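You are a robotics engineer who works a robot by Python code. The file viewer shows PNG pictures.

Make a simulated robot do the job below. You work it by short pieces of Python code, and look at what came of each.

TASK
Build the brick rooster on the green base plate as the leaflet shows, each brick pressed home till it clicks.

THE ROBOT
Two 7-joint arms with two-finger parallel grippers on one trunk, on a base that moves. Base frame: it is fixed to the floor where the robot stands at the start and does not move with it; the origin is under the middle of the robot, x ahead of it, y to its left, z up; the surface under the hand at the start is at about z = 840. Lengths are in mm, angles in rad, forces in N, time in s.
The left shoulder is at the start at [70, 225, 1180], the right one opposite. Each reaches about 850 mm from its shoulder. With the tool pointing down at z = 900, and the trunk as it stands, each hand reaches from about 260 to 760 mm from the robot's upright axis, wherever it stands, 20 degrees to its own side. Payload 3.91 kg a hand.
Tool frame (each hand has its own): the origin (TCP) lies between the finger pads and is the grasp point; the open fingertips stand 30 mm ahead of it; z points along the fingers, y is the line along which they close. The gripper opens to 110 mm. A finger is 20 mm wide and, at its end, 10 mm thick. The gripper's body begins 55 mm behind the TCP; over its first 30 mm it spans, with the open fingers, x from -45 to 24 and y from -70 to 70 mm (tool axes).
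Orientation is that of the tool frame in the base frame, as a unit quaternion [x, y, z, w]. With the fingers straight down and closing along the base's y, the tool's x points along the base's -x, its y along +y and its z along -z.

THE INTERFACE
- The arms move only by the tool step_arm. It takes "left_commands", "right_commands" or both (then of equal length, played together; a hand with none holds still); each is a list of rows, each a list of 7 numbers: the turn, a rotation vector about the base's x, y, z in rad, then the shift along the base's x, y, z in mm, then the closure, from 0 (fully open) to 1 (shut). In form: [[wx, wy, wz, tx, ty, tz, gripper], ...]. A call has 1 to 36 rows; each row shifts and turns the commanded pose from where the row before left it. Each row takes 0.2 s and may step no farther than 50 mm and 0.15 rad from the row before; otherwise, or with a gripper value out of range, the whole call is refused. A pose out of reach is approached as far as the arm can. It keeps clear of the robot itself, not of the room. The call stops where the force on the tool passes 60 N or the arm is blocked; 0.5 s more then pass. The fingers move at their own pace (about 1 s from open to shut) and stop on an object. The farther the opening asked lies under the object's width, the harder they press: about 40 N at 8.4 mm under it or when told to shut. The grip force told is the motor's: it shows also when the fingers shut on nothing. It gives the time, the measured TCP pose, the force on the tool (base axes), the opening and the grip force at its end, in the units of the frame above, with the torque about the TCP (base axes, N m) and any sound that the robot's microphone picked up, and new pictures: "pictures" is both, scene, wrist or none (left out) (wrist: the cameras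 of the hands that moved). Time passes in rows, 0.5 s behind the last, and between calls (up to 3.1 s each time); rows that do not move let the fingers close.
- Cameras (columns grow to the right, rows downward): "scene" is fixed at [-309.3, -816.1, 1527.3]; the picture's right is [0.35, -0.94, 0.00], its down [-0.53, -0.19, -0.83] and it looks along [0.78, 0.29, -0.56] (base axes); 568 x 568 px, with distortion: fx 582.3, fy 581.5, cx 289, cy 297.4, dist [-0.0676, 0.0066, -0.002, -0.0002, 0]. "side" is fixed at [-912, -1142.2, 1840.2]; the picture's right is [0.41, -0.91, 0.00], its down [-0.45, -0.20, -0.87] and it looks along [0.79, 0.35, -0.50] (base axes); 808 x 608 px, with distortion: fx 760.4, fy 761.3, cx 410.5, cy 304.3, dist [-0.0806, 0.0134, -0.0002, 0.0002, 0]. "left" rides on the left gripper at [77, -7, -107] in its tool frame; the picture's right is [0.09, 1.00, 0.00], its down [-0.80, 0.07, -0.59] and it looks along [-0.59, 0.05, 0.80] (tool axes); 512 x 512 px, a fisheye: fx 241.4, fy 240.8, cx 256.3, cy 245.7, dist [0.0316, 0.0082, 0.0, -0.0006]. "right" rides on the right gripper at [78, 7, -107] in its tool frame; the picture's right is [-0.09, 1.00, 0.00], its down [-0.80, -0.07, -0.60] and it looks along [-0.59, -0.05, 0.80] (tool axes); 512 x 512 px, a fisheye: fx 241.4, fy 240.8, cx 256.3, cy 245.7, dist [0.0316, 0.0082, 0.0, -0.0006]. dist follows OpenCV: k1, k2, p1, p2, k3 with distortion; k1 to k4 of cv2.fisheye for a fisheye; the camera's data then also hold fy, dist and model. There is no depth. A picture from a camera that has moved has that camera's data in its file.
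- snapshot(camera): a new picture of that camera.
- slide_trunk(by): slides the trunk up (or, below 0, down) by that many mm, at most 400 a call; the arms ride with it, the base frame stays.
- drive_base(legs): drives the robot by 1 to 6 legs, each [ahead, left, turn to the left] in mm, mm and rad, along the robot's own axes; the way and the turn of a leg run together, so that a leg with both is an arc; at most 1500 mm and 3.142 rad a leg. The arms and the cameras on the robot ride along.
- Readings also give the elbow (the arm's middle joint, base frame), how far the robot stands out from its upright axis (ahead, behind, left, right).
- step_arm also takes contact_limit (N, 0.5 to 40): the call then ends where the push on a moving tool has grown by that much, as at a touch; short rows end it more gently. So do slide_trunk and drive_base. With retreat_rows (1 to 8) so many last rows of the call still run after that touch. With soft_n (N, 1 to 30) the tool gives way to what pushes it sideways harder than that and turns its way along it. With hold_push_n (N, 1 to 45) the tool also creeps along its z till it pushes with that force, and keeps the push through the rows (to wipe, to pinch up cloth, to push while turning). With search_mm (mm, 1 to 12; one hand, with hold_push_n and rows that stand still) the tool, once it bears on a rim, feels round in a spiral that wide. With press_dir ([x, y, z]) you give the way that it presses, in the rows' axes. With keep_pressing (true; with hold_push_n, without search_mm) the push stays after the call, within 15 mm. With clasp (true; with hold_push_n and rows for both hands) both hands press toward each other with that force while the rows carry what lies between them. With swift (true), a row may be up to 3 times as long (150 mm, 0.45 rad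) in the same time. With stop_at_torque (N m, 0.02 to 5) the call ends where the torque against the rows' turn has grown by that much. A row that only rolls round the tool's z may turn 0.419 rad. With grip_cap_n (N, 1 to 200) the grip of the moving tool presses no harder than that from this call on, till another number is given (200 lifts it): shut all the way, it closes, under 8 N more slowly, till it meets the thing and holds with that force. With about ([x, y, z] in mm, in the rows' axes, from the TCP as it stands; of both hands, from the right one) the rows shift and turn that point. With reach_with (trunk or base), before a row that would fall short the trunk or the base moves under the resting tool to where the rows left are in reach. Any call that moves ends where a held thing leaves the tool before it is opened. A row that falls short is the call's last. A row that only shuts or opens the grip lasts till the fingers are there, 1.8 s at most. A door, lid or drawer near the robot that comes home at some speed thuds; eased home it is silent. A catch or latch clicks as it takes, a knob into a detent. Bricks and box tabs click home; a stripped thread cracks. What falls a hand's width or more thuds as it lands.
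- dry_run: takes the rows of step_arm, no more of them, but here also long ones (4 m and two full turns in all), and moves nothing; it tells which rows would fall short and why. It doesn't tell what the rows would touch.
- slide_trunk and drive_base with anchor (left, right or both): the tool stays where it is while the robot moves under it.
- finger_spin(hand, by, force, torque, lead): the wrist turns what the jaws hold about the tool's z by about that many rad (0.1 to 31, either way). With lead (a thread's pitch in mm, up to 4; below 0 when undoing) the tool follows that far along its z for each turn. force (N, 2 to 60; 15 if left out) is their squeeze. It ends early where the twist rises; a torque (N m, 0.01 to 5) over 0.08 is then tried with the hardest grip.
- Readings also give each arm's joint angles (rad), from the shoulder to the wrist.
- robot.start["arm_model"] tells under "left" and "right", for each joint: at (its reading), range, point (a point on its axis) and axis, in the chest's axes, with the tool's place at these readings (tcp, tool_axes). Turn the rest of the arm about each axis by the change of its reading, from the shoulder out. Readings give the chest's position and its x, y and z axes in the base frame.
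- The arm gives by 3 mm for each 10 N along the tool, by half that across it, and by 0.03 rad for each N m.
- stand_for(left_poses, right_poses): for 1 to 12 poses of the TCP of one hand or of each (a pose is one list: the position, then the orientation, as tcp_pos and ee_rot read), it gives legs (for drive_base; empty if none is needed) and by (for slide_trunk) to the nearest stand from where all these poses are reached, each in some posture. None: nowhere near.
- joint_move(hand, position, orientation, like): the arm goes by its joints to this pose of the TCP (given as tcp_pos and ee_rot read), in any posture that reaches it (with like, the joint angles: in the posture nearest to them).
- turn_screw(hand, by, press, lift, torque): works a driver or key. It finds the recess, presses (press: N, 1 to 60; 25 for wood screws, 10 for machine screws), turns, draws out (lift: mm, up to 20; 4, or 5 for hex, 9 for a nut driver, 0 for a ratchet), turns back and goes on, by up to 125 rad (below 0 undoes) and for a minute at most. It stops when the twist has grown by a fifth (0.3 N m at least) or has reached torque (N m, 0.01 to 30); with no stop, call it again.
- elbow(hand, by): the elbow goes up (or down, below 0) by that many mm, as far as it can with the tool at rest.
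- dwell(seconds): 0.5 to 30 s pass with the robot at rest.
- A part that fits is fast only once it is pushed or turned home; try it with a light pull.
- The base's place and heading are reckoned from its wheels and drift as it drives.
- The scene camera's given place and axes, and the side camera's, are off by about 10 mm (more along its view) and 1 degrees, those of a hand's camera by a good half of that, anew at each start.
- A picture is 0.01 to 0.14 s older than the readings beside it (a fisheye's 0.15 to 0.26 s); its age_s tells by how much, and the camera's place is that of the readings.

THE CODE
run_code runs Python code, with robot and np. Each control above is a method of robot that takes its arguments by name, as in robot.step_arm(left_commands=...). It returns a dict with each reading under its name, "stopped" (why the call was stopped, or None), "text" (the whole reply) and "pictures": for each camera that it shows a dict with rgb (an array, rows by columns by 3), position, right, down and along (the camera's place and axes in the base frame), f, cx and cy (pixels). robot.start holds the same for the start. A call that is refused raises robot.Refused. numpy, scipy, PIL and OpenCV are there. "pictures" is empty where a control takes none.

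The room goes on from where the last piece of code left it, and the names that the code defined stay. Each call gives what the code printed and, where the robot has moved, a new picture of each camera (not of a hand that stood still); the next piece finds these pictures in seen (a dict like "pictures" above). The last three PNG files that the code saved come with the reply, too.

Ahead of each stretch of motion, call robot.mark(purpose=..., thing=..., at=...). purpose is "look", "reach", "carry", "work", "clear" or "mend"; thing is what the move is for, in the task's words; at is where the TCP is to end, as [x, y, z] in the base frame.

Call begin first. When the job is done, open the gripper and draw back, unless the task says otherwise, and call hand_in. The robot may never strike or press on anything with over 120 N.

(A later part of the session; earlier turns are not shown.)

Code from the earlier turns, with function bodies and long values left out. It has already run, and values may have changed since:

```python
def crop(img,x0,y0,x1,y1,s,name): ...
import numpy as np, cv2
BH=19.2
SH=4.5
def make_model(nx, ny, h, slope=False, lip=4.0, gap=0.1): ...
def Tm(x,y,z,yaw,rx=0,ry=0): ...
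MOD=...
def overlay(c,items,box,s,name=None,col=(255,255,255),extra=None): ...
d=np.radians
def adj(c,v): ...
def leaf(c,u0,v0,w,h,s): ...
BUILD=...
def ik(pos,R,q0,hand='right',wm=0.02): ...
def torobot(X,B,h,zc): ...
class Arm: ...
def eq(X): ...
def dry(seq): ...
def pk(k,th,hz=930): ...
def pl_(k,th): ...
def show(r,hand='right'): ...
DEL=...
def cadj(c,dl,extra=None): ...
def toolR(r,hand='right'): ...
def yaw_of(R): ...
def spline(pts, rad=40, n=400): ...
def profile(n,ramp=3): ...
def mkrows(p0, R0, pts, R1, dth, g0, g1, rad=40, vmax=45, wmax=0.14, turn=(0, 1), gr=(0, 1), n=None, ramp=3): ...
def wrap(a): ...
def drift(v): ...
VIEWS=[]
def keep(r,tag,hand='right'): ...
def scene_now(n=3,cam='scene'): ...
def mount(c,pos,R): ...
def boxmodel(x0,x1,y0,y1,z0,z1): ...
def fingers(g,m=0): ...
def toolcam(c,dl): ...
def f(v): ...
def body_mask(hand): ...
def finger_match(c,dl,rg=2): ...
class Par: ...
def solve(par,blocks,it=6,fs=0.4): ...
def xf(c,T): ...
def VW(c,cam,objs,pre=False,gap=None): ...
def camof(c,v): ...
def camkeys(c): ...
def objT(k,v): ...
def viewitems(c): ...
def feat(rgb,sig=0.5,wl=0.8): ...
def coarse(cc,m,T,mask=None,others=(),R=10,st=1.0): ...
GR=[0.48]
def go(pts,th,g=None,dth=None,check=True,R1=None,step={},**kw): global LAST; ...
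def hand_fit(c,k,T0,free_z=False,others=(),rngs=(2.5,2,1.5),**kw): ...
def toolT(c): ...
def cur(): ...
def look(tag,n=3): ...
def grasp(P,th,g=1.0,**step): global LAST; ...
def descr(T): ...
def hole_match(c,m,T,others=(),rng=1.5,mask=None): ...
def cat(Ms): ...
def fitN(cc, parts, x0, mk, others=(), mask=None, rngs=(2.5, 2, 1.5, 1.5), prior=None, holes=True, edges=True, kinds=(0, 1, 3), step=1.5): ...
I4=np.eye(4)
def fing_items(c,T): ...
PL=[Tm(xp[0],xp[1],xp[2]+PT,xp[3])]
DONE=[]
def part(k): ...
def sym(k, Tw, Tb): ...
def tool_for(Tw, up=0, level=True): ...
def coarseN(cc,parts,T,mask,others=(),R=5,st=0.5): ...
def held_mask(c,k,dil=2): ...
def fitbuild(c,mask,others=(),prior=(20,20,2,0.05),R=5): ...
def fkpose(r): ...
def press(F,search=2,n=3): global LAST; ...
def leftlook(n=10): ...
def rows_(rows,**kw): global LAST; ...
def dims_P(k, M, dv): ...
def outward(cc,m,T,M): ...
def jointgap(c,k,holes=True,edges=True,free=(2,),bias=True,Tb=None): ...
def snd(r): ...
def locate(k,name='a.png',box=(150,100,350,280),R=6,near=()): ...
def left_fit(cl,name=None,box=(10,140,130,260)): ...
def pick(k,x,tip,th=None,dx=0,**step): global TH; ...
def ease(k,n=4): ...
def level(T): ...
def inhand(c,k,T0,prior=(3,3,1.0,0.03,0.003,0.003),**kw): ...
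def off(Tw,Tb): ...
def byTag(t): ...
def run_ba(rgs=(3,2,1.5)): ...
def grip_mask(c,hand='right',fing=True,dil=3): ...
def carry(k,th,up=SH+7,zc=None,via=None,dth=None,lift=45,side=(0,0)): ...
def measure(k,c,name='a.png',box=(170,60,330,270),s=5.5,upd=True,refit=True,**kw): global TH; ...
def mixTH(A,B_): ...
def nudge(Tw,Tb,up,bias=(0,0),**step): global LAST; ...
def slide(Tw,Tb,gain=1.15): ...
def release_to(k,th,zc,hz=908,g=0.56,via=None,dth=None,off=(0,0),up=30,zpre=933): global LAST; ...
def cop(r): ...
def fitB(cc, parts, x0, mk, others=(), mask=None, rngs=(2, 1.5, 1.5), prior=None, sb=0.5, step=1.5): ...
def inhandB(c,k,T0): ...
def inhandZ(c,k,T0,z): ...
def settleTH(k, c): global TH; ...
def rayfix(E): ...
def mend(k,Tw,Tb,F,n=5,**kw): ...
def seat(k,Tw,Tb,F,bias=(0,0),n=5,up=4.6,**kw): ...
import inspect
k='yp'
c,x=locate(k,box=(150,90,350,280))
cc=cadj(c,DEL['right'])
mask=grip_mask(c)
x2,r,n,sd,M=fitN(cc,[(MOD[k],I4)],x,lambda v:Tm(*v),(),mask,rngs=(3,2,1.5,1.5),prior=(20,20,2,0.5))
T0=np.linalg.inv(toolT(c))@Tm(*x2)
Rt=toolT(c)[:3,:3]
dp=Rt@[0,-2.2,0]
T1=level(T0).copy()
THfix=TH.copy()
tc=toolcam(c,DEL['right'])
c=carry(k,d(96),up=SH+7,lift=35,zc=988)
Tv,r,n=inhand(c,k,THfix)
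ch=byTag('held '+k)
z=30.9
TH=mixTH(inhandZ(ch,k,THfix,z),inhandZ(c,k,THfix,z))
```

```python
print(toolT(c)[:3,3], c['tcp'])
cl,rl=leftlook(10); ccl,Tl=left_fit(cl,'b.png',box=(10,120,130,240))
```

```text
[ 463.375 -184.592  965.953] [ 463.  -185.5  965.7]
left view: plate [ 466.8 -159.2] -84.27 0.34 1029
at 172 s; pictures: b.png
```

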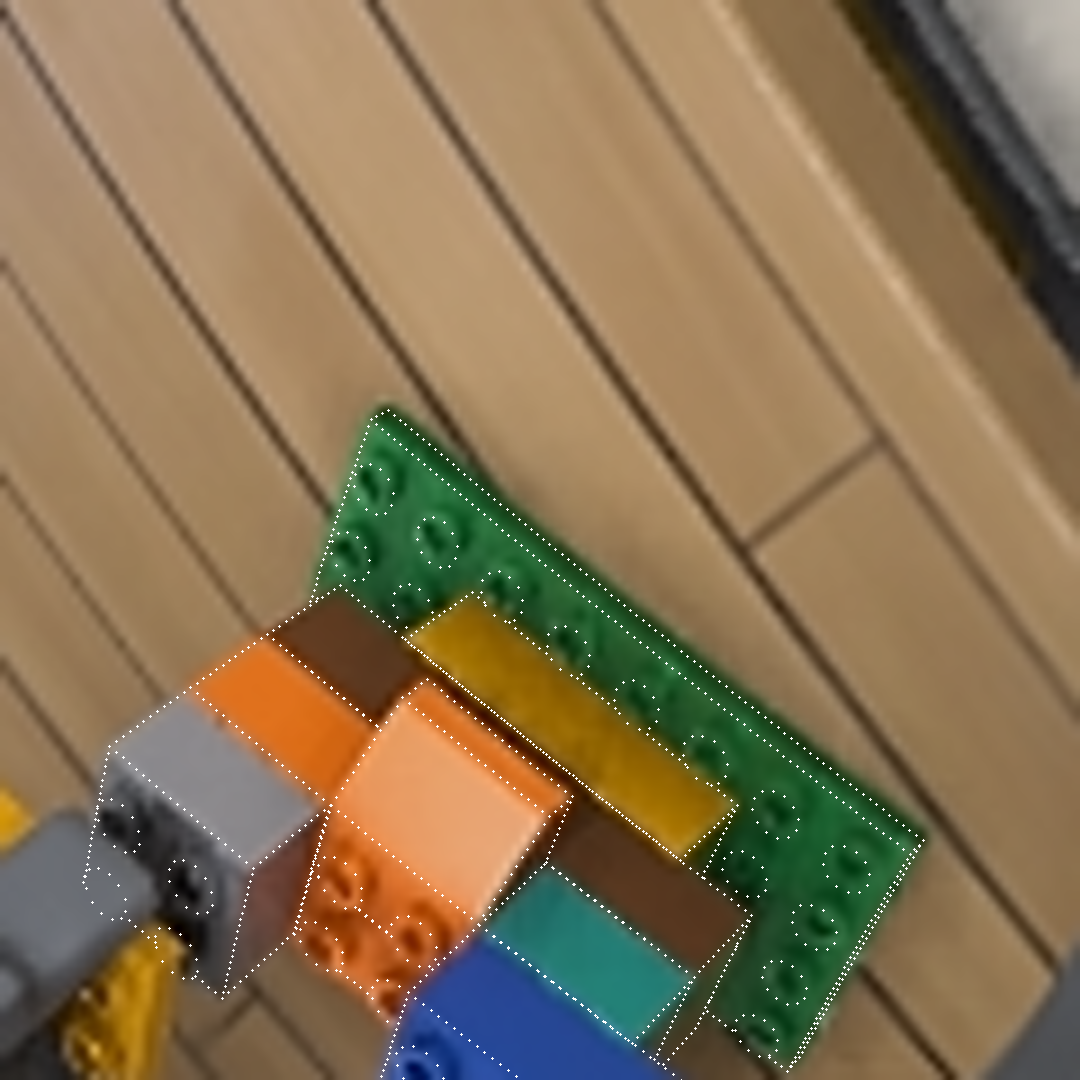

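```python
PLsave=PL[0].copy()
for z0 in (841.1,843,844.9):
    PL[0]=PLsave.copy(); PL[0][2,3]=z0
    Tw,Tb,Tt=measure(k,c,refit=False,box=(170,110,330,290),s=6,upd=False,prior=(20,20,0.003,0.05))
PL[0]=PLsave.copy()
cc=cadj(c,DEL['right']); parts=[(MOD[j],part(j)) for j in ['plate']+DONE]
x0=[PL[0][0,3],PL[0][1,3],PL[0][2,3],np.arctan2(PL[0][1,0],PL[0][0,0])]
xb,b,sd=fitB(cc,parts,x0,lambda v:Tm(*v),[(MOD[k],Tb)],held_mask(c,k),prior=(20,20,20,0.05)); print(xb.round(2),b.round(2),sd.round(2))
xh,r,n,sd,M=fitN(cc,parts,x0,lambda v:Tm(*v),[(MOD[k],Tb)],held_mask(c,k),rngs=(2,1.5,1.5),prior=(20,20,20,0.05),edges=False); print('holes only',xh.round(2),r,n,sd.round(2))
```

```text
plate [ 461.05 -155.28  841.1 ] -84.21 rms 0.25 383 sd [0.07 0.06 0.   0.  ] coarse 0.0 0.0
brick off target (along, across, up) [-3.15 -0.71 17.13] turn deg [-0.06  0.19 -0.44]
plate [ 460.98 -155.82  843.  ] -84.13 rms 0.31 365 sd [0.08 0.06 0.   0.  ] coarse 0.0 -0.5
brick off target (along, across, up) [-3.68 -0.64 15.23] turn deg [-0.06  0.19 -0.52]
plate [ 460.93 -156.25  844.9 ] -84.01 rms 0.36 339 sd [0.09 0.06 0.   0.  ] coarse 0.0 -1.5
brick off target (along, across, up) [-4.1  -0.62 13.33] turn deg [-0.06  0.19 -0.64]
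[ 461.09 -155.6   841.8    -1.47] [-0.29  0.   -0.13  0.    0.   -0.1   0.    0.   -0.31] [0.06 0.14 0.34 0.  ]
holes only [ 460.94 -155.16  840.78   -1.47] 0.31 92 [0.24 0.24 0.61 0.  ]
at 172 s; pictures: a.png
```

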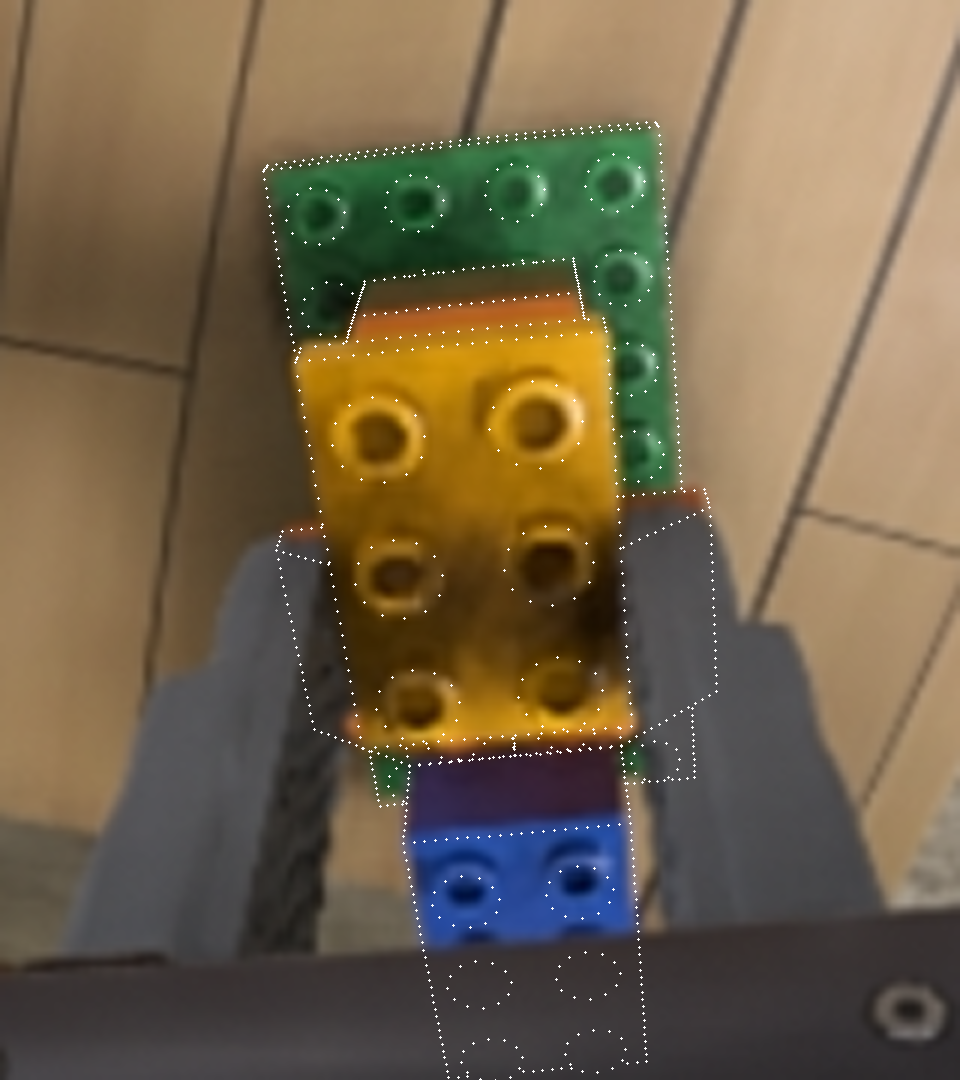

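```python
DONEs=list(DONE); THs=TH.copy(); PLsave=PL[0].copy()
for kk in ['teal','gA','b23']:
    DONE[:]=DONEs[:DONEs.index(kk)]
    for v in VIEWS:
        if v['tag'].endswith(' '+kk) and v['tag'].split()[0] in ('over','low','slid','pressed'):
            try:
                ch=byTag('held '+kk); kin=(ch['tcp'][2]+toolT(ch)[2,3])/2-845+0.4
                Tb=Tm(0,0,0,0); 
                PL[0]=PLsave.copy(); PL[0][:3,3]=[459.5,-154,844]
                Tp=PL[0]@part(kk); T1=np.linalg.inv(toolT(v))@Tp; T1=level(T1); T1[1,3]=0; T1[2,3]=kin
                if kk!='b23': T1[0,3]=0
                TH=T1
                print(v['tag'],'tcp',toolT(v)[:3,3].round(1),'kin',round(kin,1),end=' ')
                fitbuild(v,held_mask(v,kk,dil=6),[(MOD[kk],toolT(v)@TH)])
            except Exception as e: print('x',e)
DONE[:]=DONEs; TH=THs; PL[0]=PLsave
```

```text
over teal tcp [ 456.4 -113.3  934.6] kin 37.3 plate [ 461.65 -152.11  846.09] -83.97 rms 0.29 612 sd [0.04 0.03 0.14 0.  ] coarse 2.5 2.0
low teal tcp [ 457.4 -120.9  924.9] kin 37.3 plate [ 460.58 -155.03  844.28] -83.95 rms 0.3 552 sd [0.04 0.03 0.14 0.  ] coarse 1.5 -1.0
slid teal tcp [ 455.5 -121.7  923.2] kin 37.3 plate [ 459.3  -156.24  845.34] -83.78 rms 0.31 555 sd [0.04 0.03 0.13 0.  ] coarse 0.0 -2.5
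pressed teal tcp [ 454.7 -121.   919.6] kin 37.3 plate [ 458.52 -155.43  844.91] -83.82 rms 0.31 564 sd [0.04 0.03 0.13 0.  ] coarse -0.5 -1.5
over gA tcp [ 460.1 -189.5  952.1] kin 38.4 plate [ 459.6  -156.2   845.91] -83.71 rms 0.26 401 sd [0.08 0.1  0.23 0.  ] coarse 0.5 -1.5
low gA tcp [ 465.7 -186.1  945.9] kin 38.4 plate [ 462.02 -154.38  845.23] -83.76 rms 0.28 418 sd [0.09 0.09 0.21 0.  ] coarse 3.0 0.5
pressed gA tcp [ 466.  -186.4  943.5] kin 38.4 plate [ 460.96 -155.46  844.21] -83.56 rms 0.26 413 sd [0.09 0.09 0.2  0.  ] coarse 2.0 -1.0
slid gA tcp [ 463.8 -188.   944.2] kin 38.4 plate [ 460.49 -156.33  845.17] -83.88 rms 0.26 409 sd [0.1  0.09 0.21 0.  ] coarse 1.5 -1.5
pressed gA tcp [ 462.9 -186.8  939.9] kin 38.4 plate [ 459.75 -155.33  844.62] -84.28 rms 0.26 416 sd [0.08 0.09 0.2  0.  ] coarse 0.5 -1.0
over b23 tcp [ 455.8 -120.1  951.4] kin 37.3 plate [ 460.54 -155.81  844.87] -84.23 rms 0.28 590 sd [0.04 0.03 0.15 0.  ] coarse 1.0 -1.5
low b23 tcp [ 458.4 -124.5  945.7] kin 37.3 plate [ 460.27 -156.46  846.09] -84.22 rms 0.29 562 sd [0.04 0.04 0.16 0.  ] coarse 1.0 -2.5
slid b23 tcp [ 456.4 -122.7  943.8] kin 37.3 plate [ 459.57 -154.9   844.98] -84.22 rms 0.29 535 sd [0.04 0.03 0.16 0.  ] coarse 0.0 -1.0
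slid b23 tcp [ 456.4 -121.3  943. ] kin 37.3 plate [ 459.79 -154.85  845.02] -84.4 rms 0.28 523 sd [0.04 0.04 0.16 0.  ] coarse 0.5 -0.5
pressed b23 tcp [ 454.8 -120.4  939.6] kin 37.3 plate [ 458.15 -153.74  844.81] -84.55 rms 0.27 499 sd [0.04 0.03 0.15 0.  ] coarse -1.5 0.5
at 172 s; pictures: none, as the robot has not moved
```

```python
DONE.remove('b23')
cc,parts,Tp,M=fitbuild(c,held_mask(c,k),[(MOD[k],toolT(c)@TH),(MOD['b23'],PL[0]@part('b23'))])
oth=[(MOD[k],toolT(c)@TH)]+[(m,Tp@T) for m,T in parts]
xb,r,n,sd,M=fitN(cc,[(MOD['b23'],I4)],np.zeros(4),lambda v:Tp@part('b23')@Tm(*v),oth,held_mask(c,k),rngs=(3,2,1.5,1.5),prior=(10,10,10,0.05)); print('blue in right view',xb.round(2),r,n,sd.round(2))
overlay(cc,[(MOD[k],toolT(c)@TH)]+[(m,Tp@T) for m,T in parts]+[(MOD['b23'],Tp@part('b23'))],(190,120,310,280),7,'a.png')
ccl,Tl=left_fit(cl)
oth=[(m,Tl@T) for m,T in parts]
xb,r,n,sd,M=fitN(ccl,[(MOD['b23'],I4)],np.zeros(4),lambda v:Tl@part('b23')@Tm(*v),oth,grip_mask(cl,'left'),rngs=(3,2,1.5,1.5),prior=(10,10,10,0.05),holes=False); print('blue in left view',xb.round(2),r,n,sd.round(2))
overlay(ccl,[(m,Tl@T) for m,T in parts]+[(MOD['b23'],Tl@part('b23'))],(0,160,130,290),8,'b.png')
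DONE.append('b23'); print(DONE)
```

```text
plate [ 461.2  -155.14  840.43] -84.38 rms 0.24 319 sd [0.11 0.13 0.47 0.  ] coarse 0.0 0.0
blue in right view [-1.75 -0.1  -1.59  0.  ] 0.23 67 [0.71 0.24 0.93 0.01]
left view: plate [ 466.7 -159.3] -83.84 0.34 952
blue in left view [-0.99 -0.64  1.72 -0.02] 0.31 156 [0.35 1.24 0.95 0.01]
['y24', 'brown', 'osA', 'osB', 'o22', 'teal', 'gA', 'b23']
at 172 s; pictures: a.png, b.png
```

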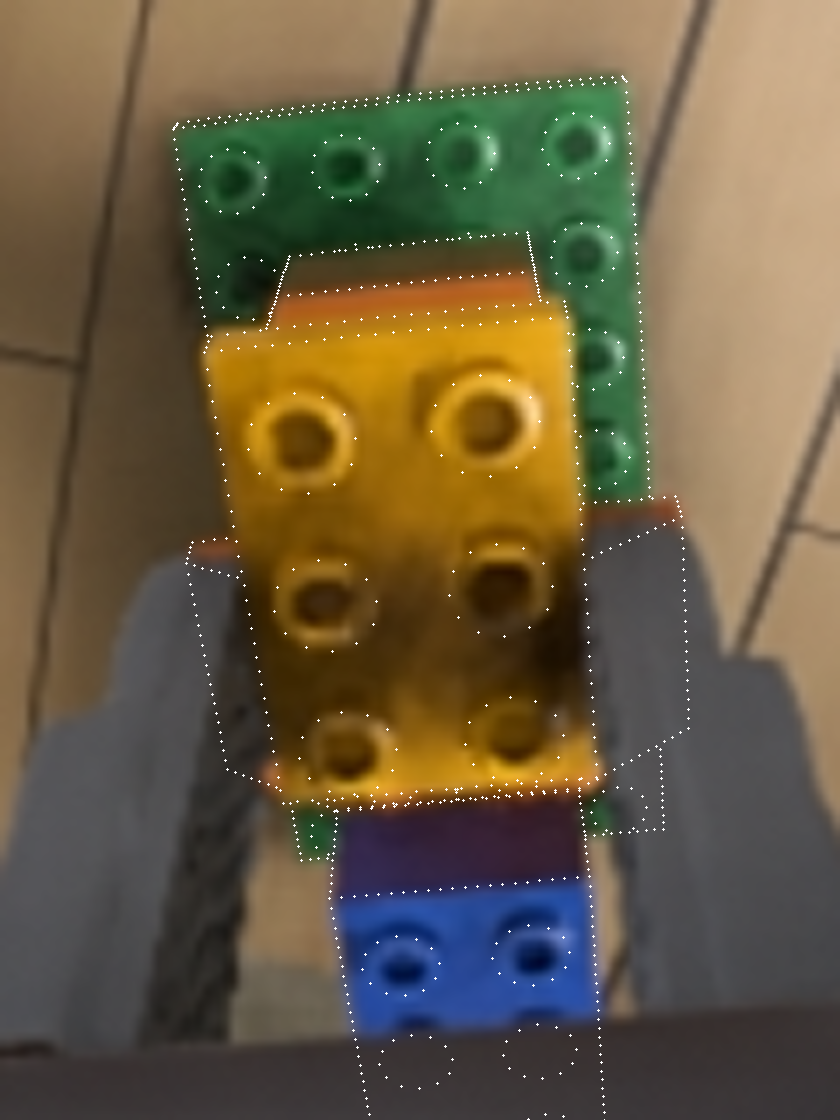

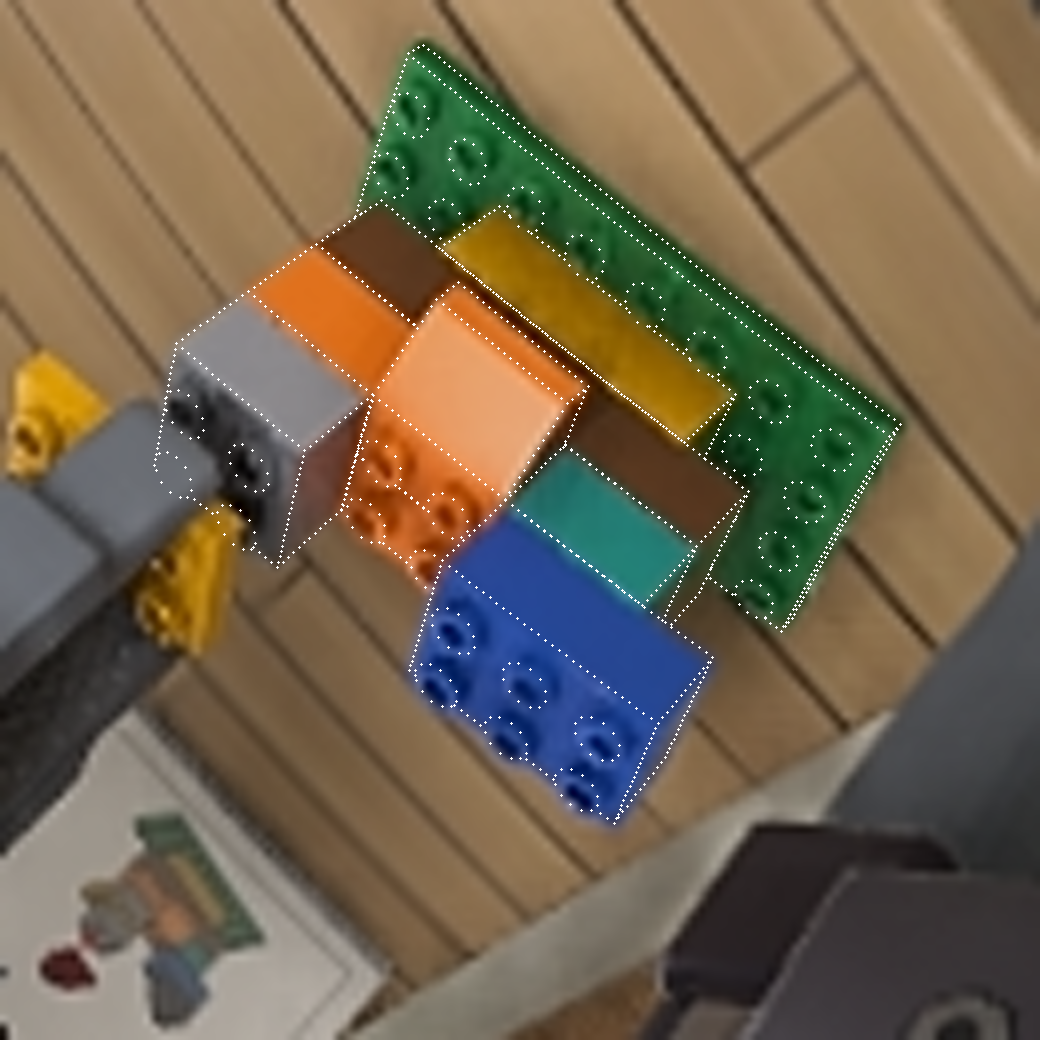

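```python
rs_=[robot.snapshot(camera='right') for i in range(6)]
for r_ in rs_: 
    p=r_['pictures']['right']; print(r_.get('t'),p.get('age_s'),p['position'],r_.get('right_tcp_pos'))
print(c.get('age_s'),c['position'])
c2=dict(c); p=rs_[-1]['pictures']['right']
for a in ('position','right','down','along'): c2[a]=p[a]
c2['rgb']=np.mean([r_['pictures']['right']['rgb'].astype(np.float32) for r_ in rs_],0).round().astype(np.uint8); c2['F']=feat(c2['rgb'])
print(np.abs(c2['rgb'].astype(int)-c['rgb'].astype(int))[120:280,200:300].mean())
Tw,Tb,Tt=measure(k,c2,refit=False,box=(170,110,330,290),s=6,upd=False)
```

```text
None 0.19 [ 464.3 -263.4 1072.9] None
None 0.19 [ 464.3 -263.4 1072.9] None
None 0.19 [ 464.3 -263.4 1072.9] None
None 0.19 [ 464.3 -263.4 1072.9] None
None 0.19 [ 464.3 -263.4 1072.9] None
None 0.19 [ 464.3 -263.4 1072.9] None
0.19 [ 464.3 -263.4 1072.9]
2.38175
plate [ 461.04 -155.27  841.1 ] -84.21 rms 0.27 404 sd [0.06 0.1  0.26 0.  ] coarse 0.0 0.0
brick off target (along, across, up) [-3.13 -0.7  17.12] turn deg [-0.06  0.19 -0.44]
at 172 s; pictures: a.png
```

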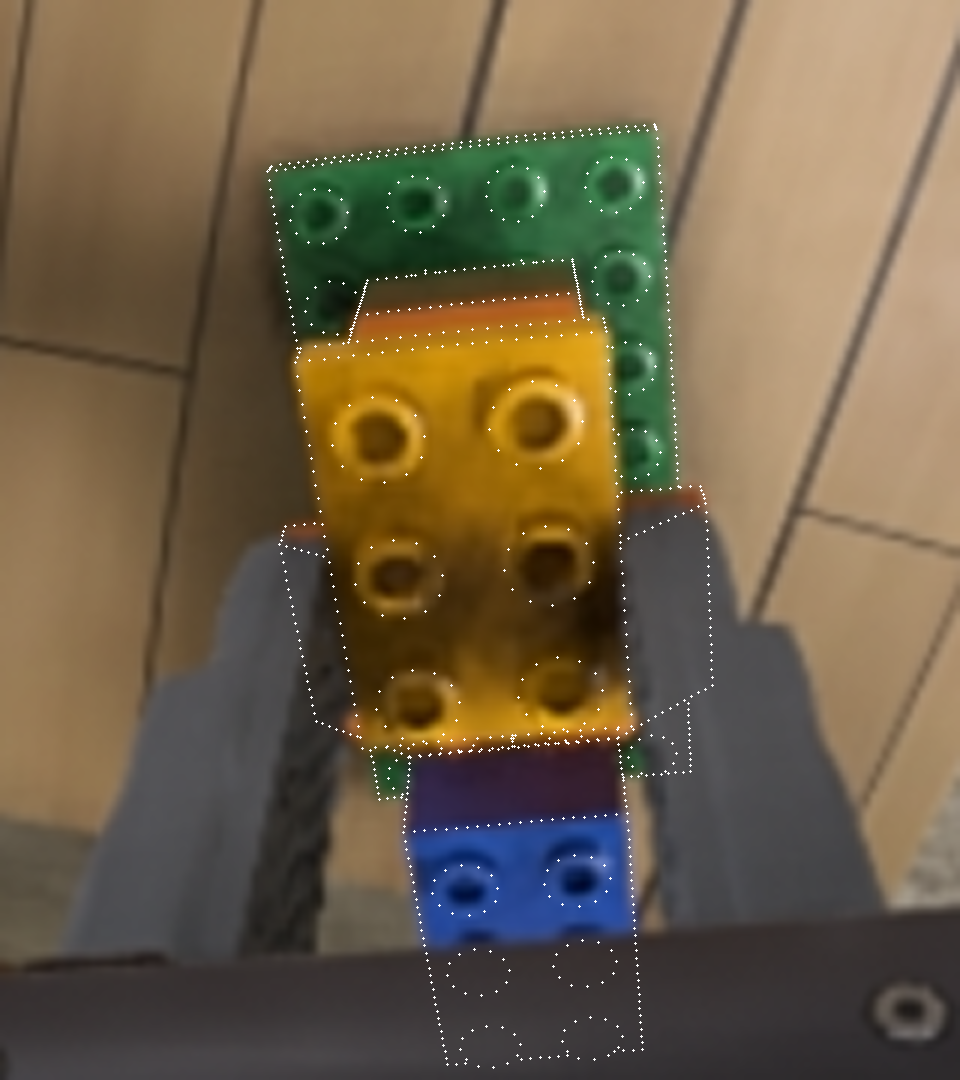

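```python
PL[0]=Tm(460.9,-155.4,845.0,d(-84.25)); Tb=toolT(c)@TH; Tw=sym(k,PL[0]@part(k),Tb); print(off(Tw,Tb))
Tw,Tb,Tt=seat(k,Tw,Tb,20,bias=(-0.2,-0.1),box=(170,110,330,290),s=6)
```

```text
[-3.251 -0.525 13.228]
nudge [ 0.68 -3.   -8.63] [0.  0.  0.4]
t 173.4 stopped None pos [463.1, -188.2, 958.3] rot [0.742, -0.67, -0.002, -0.001] F [0.2, 0.2, 1.9] T [0.04, 0.01, 0.02] gap 30.6 grip 40.4 q [1.656, 0.585, -2.018, 1.475, -1.173, 0.108, 1.607]
plate [ 459.98 -154.8   844.96] -84.43 rms 0.29 362 sd [0.08 0.12 0.21 0.  ] coarse -1.0 0.5
brick off target (along, across, up) [ 1.02 -0.6   4.48] turn deg [-0.16  0.21  0.2 ]
touch [0.47 1.32]
t 174.6 stopped None pos [464.2, -187.1, 957.7] rot [0.742, -0.671, -0.002, 0.0] F [-0.9, -1.4, 2.5] T [0.02, 0.02, -0.03] gap 30.6 grip 39.7 q [1.656, 0.581, -2.016, 1.468, -1.175, 0.108, 1.606]
   >> right_mean force: [0.06, -1.16, 3.05]
plate [ 459.36 -155.12  844.84] -84.55 rms 0.31 360 sd [0.09 0.12 0.21 0.  ] coarse -0.5 -0.5
brick off target (along, across, up) [ 0.32 -0.26  4.51] turn deg [-0.16  0.21  0.21]
t 175.8 stopped None pos [464.2, -187.1, 957.5] rot [0.742, -0.671, -0.002, -0.002] F [-1.7, -4.7, 20.5] T [-0.04, 0.03, 0.04] gap 30.6 grip 39.8 q [1.649, 0.574, -2.014, 1.452, -1.173, 0.112, 1.599]
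   >> right_mean force: [-0.61, -3.59, 17.03]
centre of pressure [-12.6   1.5]
plate [ 459.42 -155.1   844.84] -84.6 rms 0.32 360 sd [0.09 0.12 0.21 0.  ] coarse 0.5 0.0
brick off target (along, across, up) [ 0.25 -0.19  4.41] turn deg [-0.09  0.29  0.23]
at 176 s; pictures: scene, right, side, a.png
```

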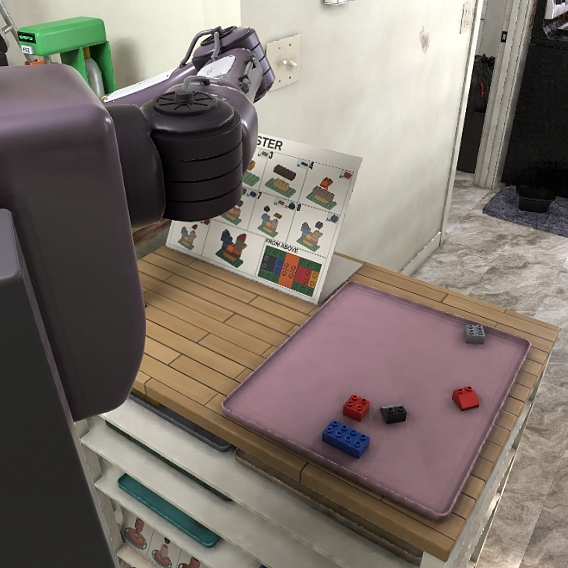

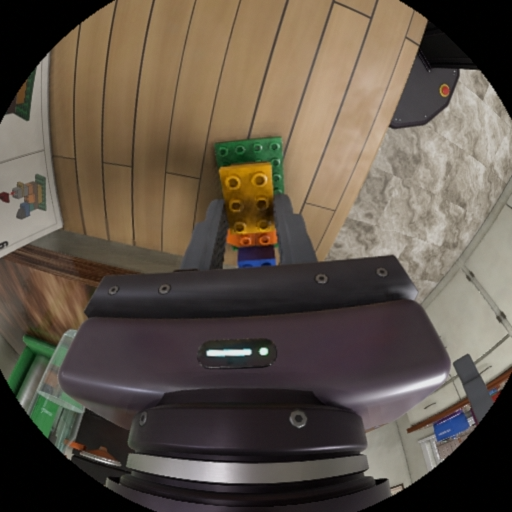

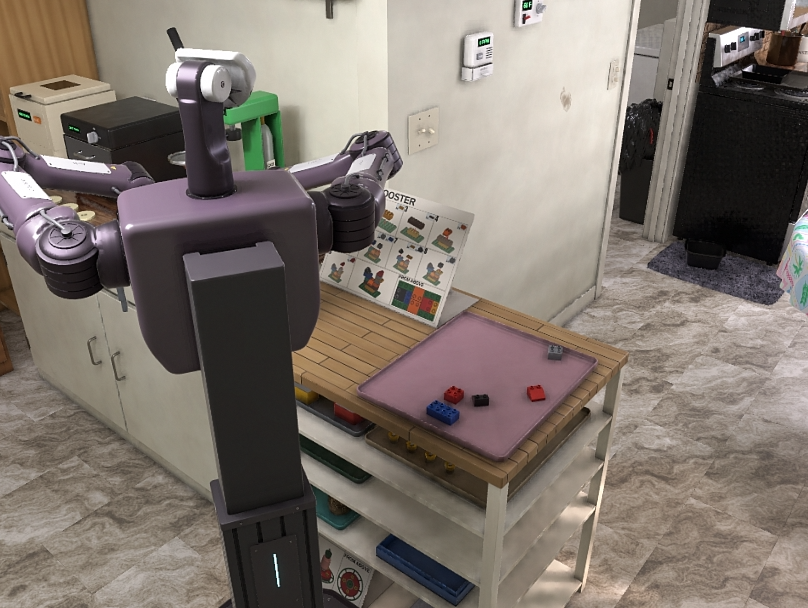

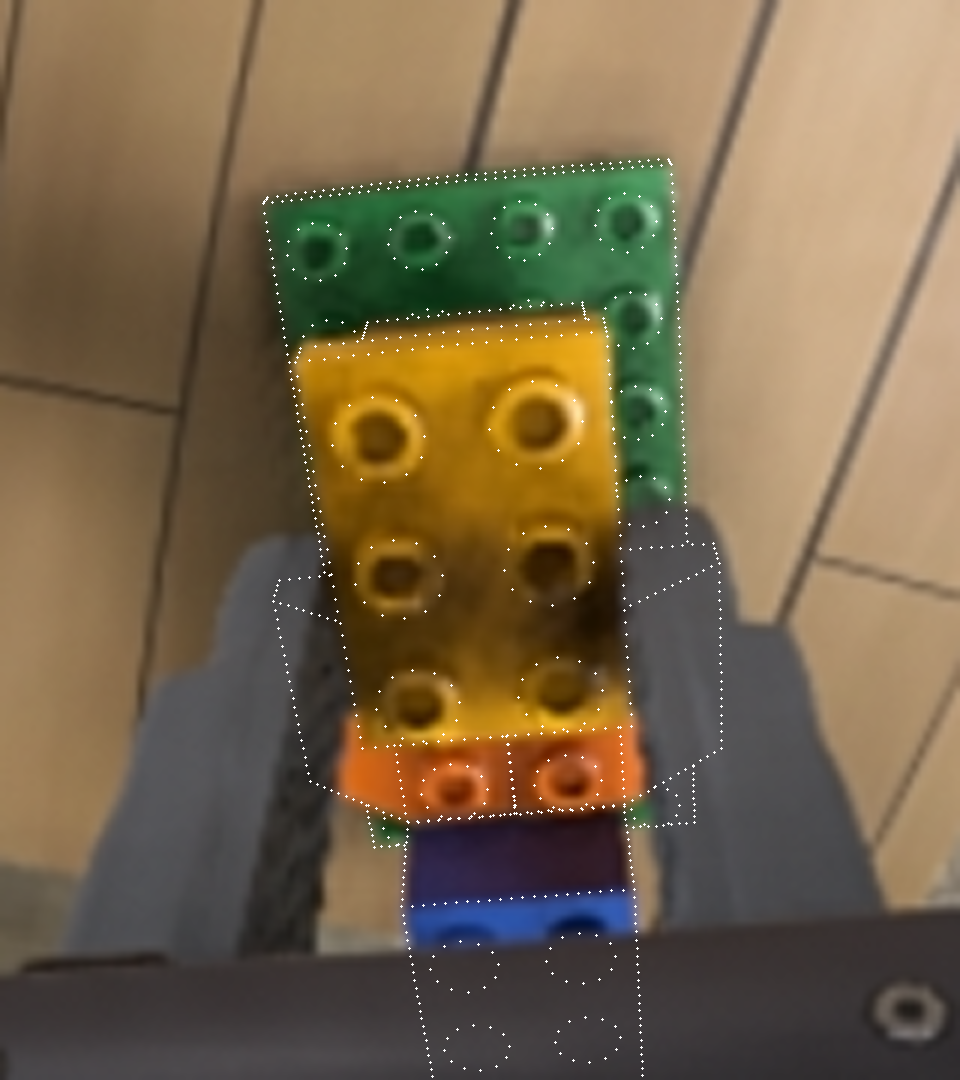

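```python
cl,rl=leftlook(16); ccl,Tl=left_fit(cl)
parts=[(MOD[j],part(j)) for j in ['plate']+DONE]
Trel=np.linalg.inv(PL[0])@Tb; Ttool=Tl@np.linalg.inv(PL[0])@Tt
cp=byTag('pressed yp')
fi=fing_items(cp,Ttool)
overlay(ccl,[(m,Tl@T) for m,T in parts]+[(MOD[k],Tl@Trel)]+fi,(0,185,70,255),15,'a.png')
crop(cl['rgb'],0,185,70,255,15,'b.png')
oth=[(m,Tl@T) for m,T in parts]+fi
for pr in [(10,0.01,0.01),(10,0.01,10),(10,10,0.01)]:
    xb,r,n,sd,M=fitN(ccl,[(MOD[k],I4)],np.zeros(3),lambda v:Tl@Tm(v[0],v[1],v[2],0)@Trel,oth,grip_mask(cl,'left'),rngs=(2,1.5,1.5),prior=pr,holes=False,step=0.8); print('yp in left view, vs right estimate',xb.round(2),r,n,sd.round(2))
```

```text
left view: plate [ 465.2 -157.7] -84.41 0.34 1019
yp in left view, vs right estimate [1.79 0.   0.  ] 0.44 139 [0.17 0.01 0.01]
yp in left view, vs right estimate [ 0.86 -0.    1.85] 0.31 160 [0.19 0.01 0.24]
yp in left view, vs right estimate [1.97 1.86 0.  ] 0.34 142 [0.16 0.34 0.01]
at 176 s; pictures: a.png, b.png
```

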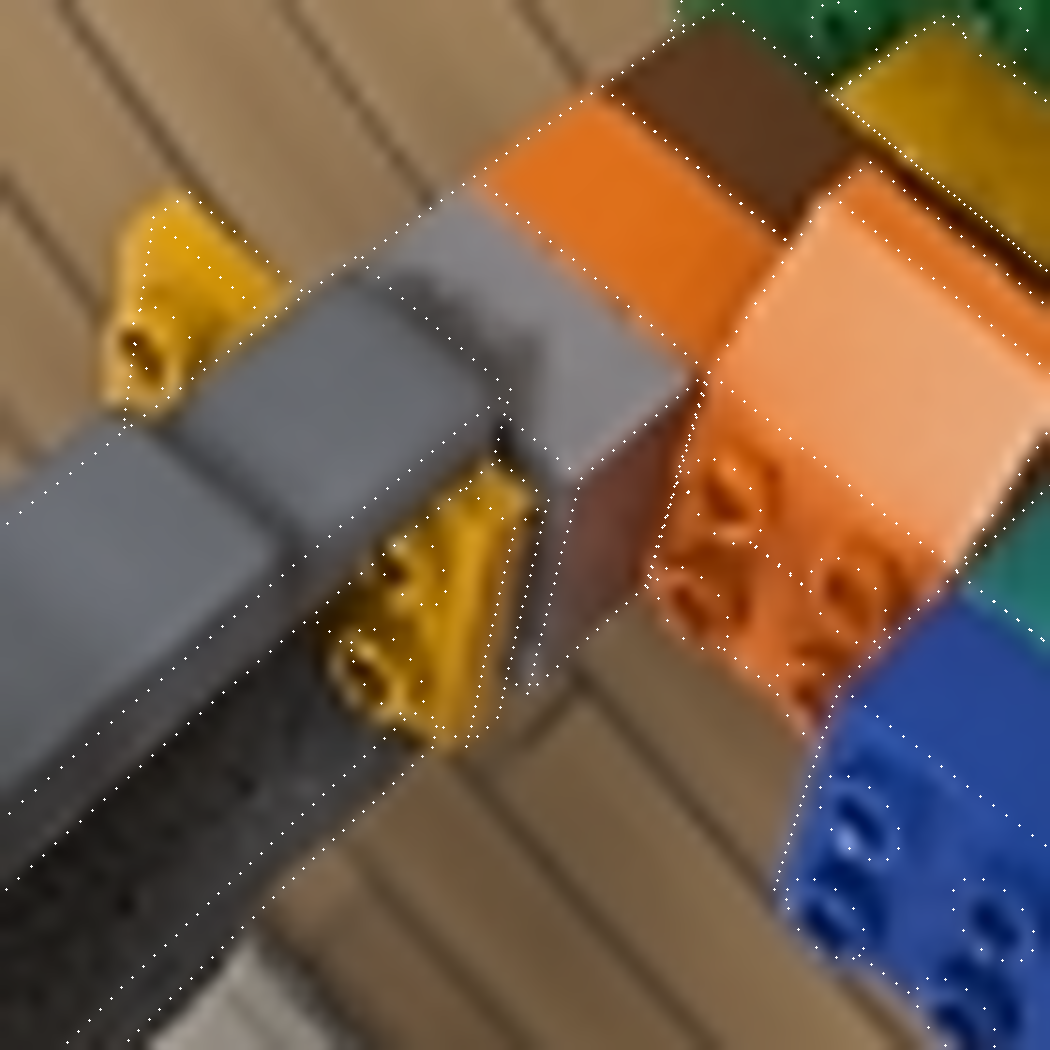

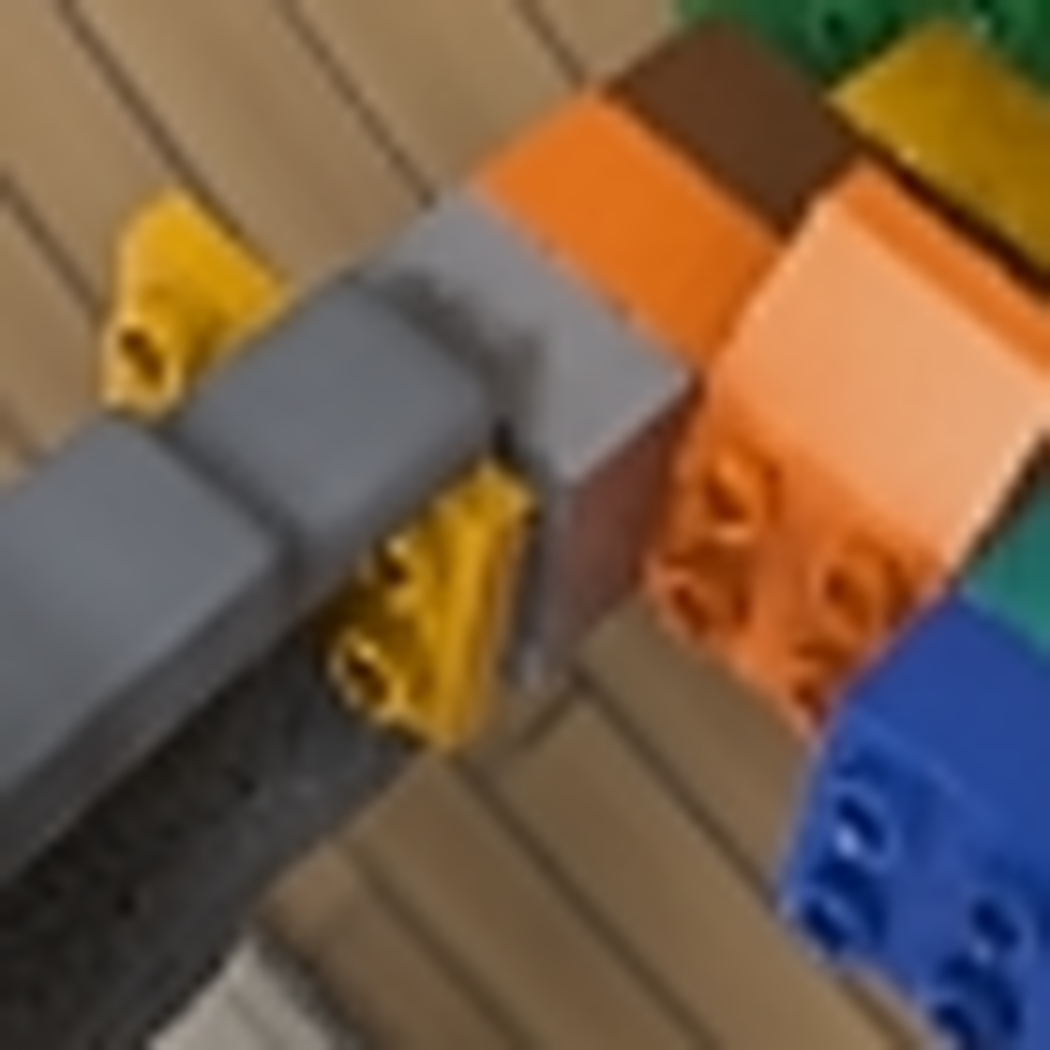

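```python
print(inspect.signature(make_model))
MOD['yp']=make_model(3,2,6.4); print({a:MOD['yp'][a] for a in ('nx','ny','h','slope')})
BUILD['gB']=(32,0,4*BH+6.4,0); BUILD['rs']=(32,0,5*BH+6.4,180)
ch=byTag('held yp')
for v in (ch,byTag('over yp'),cp):
    T1=THfix.copy(); T1[0,3]+=0.8
    Tv,r,n=inhand(v,k,T1); print(v['tag'],descr(Tv),r,n, '| z fixed',descr(inhandZ(v,k,T1,30.9)))
T1=THfix.copy(); T1[0,3]+=0.8
TH=mixTH(inhandZ(ch,k,T1,30.9),inhandZ(cp,k,T1,30.9)); print(descr(TH))
Tw,Tb,Tt=measure(k,cp,refit=False,box=(170,110,330,290),s=6)
Trel=np.linalg.inv(PL[0])@Tb
xb,r,n,sd,M=fitN(ccl,[(MOD[k],I4)],np.zeros(3),lambda v:Tl@Tm(v[0],v[1],v[2],0)@Trel,oth,grip_mask(cl,'left'),rngs=(2,1.5,1.5),prior=(10,0.01,10),holes=False,step=0.8); print('yp in left view, vs right estimate',xb.round(2),r,n,sd.round(2))
overlay(ccl,[(m,Tl@T) for m,T in parts]+[(MOD[k],Tl@Trel)]+fi,(0,185,70,255),15,'b.png')
```

```text
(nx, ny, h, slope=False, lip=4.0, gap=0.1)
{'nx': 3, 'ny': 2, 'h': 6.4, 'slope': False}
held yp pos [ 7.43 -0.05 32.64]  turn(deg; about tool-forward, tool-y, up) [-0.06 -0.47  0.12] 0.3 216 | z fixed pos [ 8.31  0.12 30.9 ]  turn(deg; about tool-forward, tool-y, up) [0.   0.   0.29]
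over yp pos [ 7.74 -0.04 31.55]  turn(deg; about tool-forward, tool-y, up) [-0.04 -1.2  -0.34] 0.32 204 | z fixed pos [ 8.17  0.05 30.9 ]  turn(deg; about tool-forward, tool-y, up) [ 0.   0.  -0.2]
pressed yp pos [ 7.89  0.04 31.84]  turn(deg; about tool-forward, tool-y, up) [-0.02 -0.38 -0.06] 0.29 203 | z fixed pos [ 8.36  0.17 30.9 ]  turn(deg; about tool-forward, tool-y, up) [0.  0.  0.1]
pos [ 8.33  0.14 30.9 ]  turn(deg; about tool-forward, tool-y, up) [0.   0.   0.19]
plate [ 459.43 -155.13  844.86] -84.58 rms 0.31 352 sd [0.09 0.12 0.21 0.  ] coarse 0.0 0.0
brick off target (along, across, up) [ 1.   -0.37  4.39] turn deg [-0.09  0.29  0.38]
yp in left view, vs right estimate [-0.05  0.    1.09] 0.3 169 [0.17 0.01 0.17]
at 176 s; pictures: a.png, b.png
```

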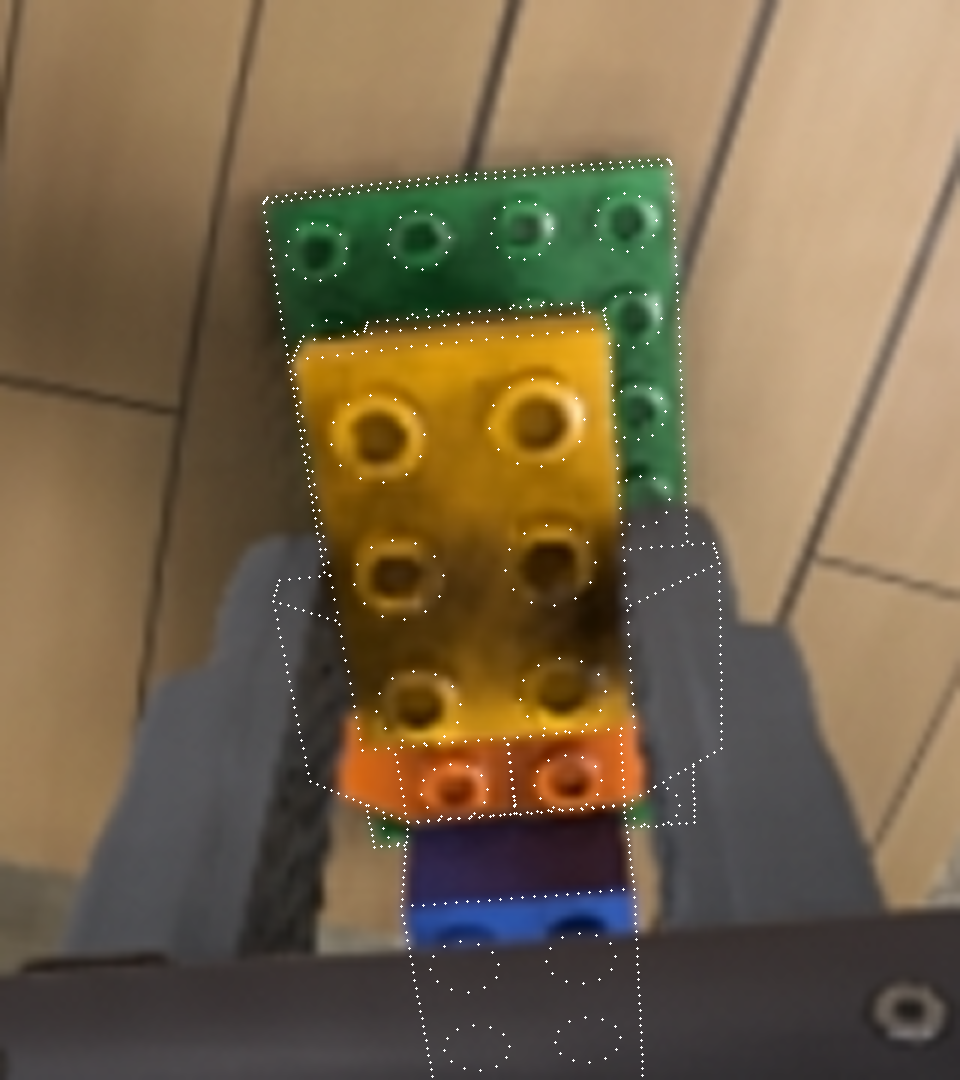

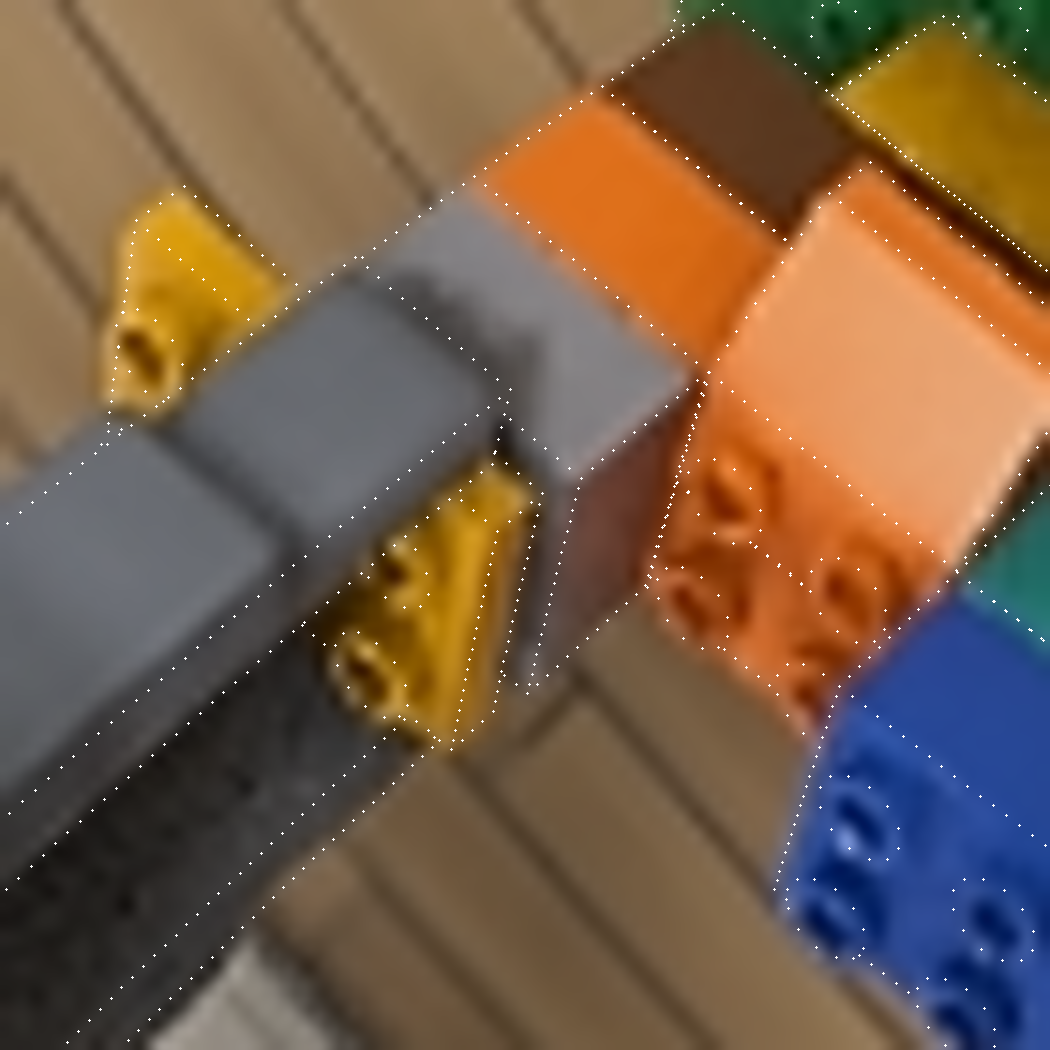

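```python
Tw,Tb,Tt=mend(k,Tw,Tb,20,box=(170,110,330,290),s=6)
```

```text
slide [0.3  0.96 0.  ]
t 177.5 stopped None pos [462.8, -187.2, 957.1] rot [0.742, -0.671, -0.002, 0.0] F [-1.9, -2.4, 4.8] T [-0.08, 0.02, -0.01] gap 30.6 grip 40.0 q [1.649, 0.576, -2.011, 1.456, -1.176, 0.108, 1.602]
   >> right_mean force: [-0.09, -0.17, 1.39]
plate [ 458.66 -154.61  845.32] -84.08 rms 0.29 348 sd [0.09 0.12 0.21 0.  ] coarse -0.5 1.0
brick off target (along, across, up) [-0.06 -0.26  3.88] turn deg [-0.07  0.17  0.02]
t 178.7 stopped None pos [463.5, -186.9, 953.2] rot [0.742, -0.671, -0.001, -0.001] F [-1.1, -4.7, 19.5] T [-0.15, 0.03, -0.03] gap 30.6 grip 40.1 q [1.637, 0.567, -2.012, 1.438, -1.171, 0.106, 1.593]
   >> right_mean force: [-0.64, -2.84, 13.82]
   >> heard: click
centre of pressure [-8.1  0.3]
plate [ 460.   -153.4   845.02] -84.12 rms 0.28 324 sd [0.09 0.11 0.21 0.  ] coarse 1.5 1.0
brick off target (along, across, up) [ 0.03 -0.08  0.39] turn deg [-0.06  0.18  0.08]
at 179 s; pictures: scene, right, side, a.png
```

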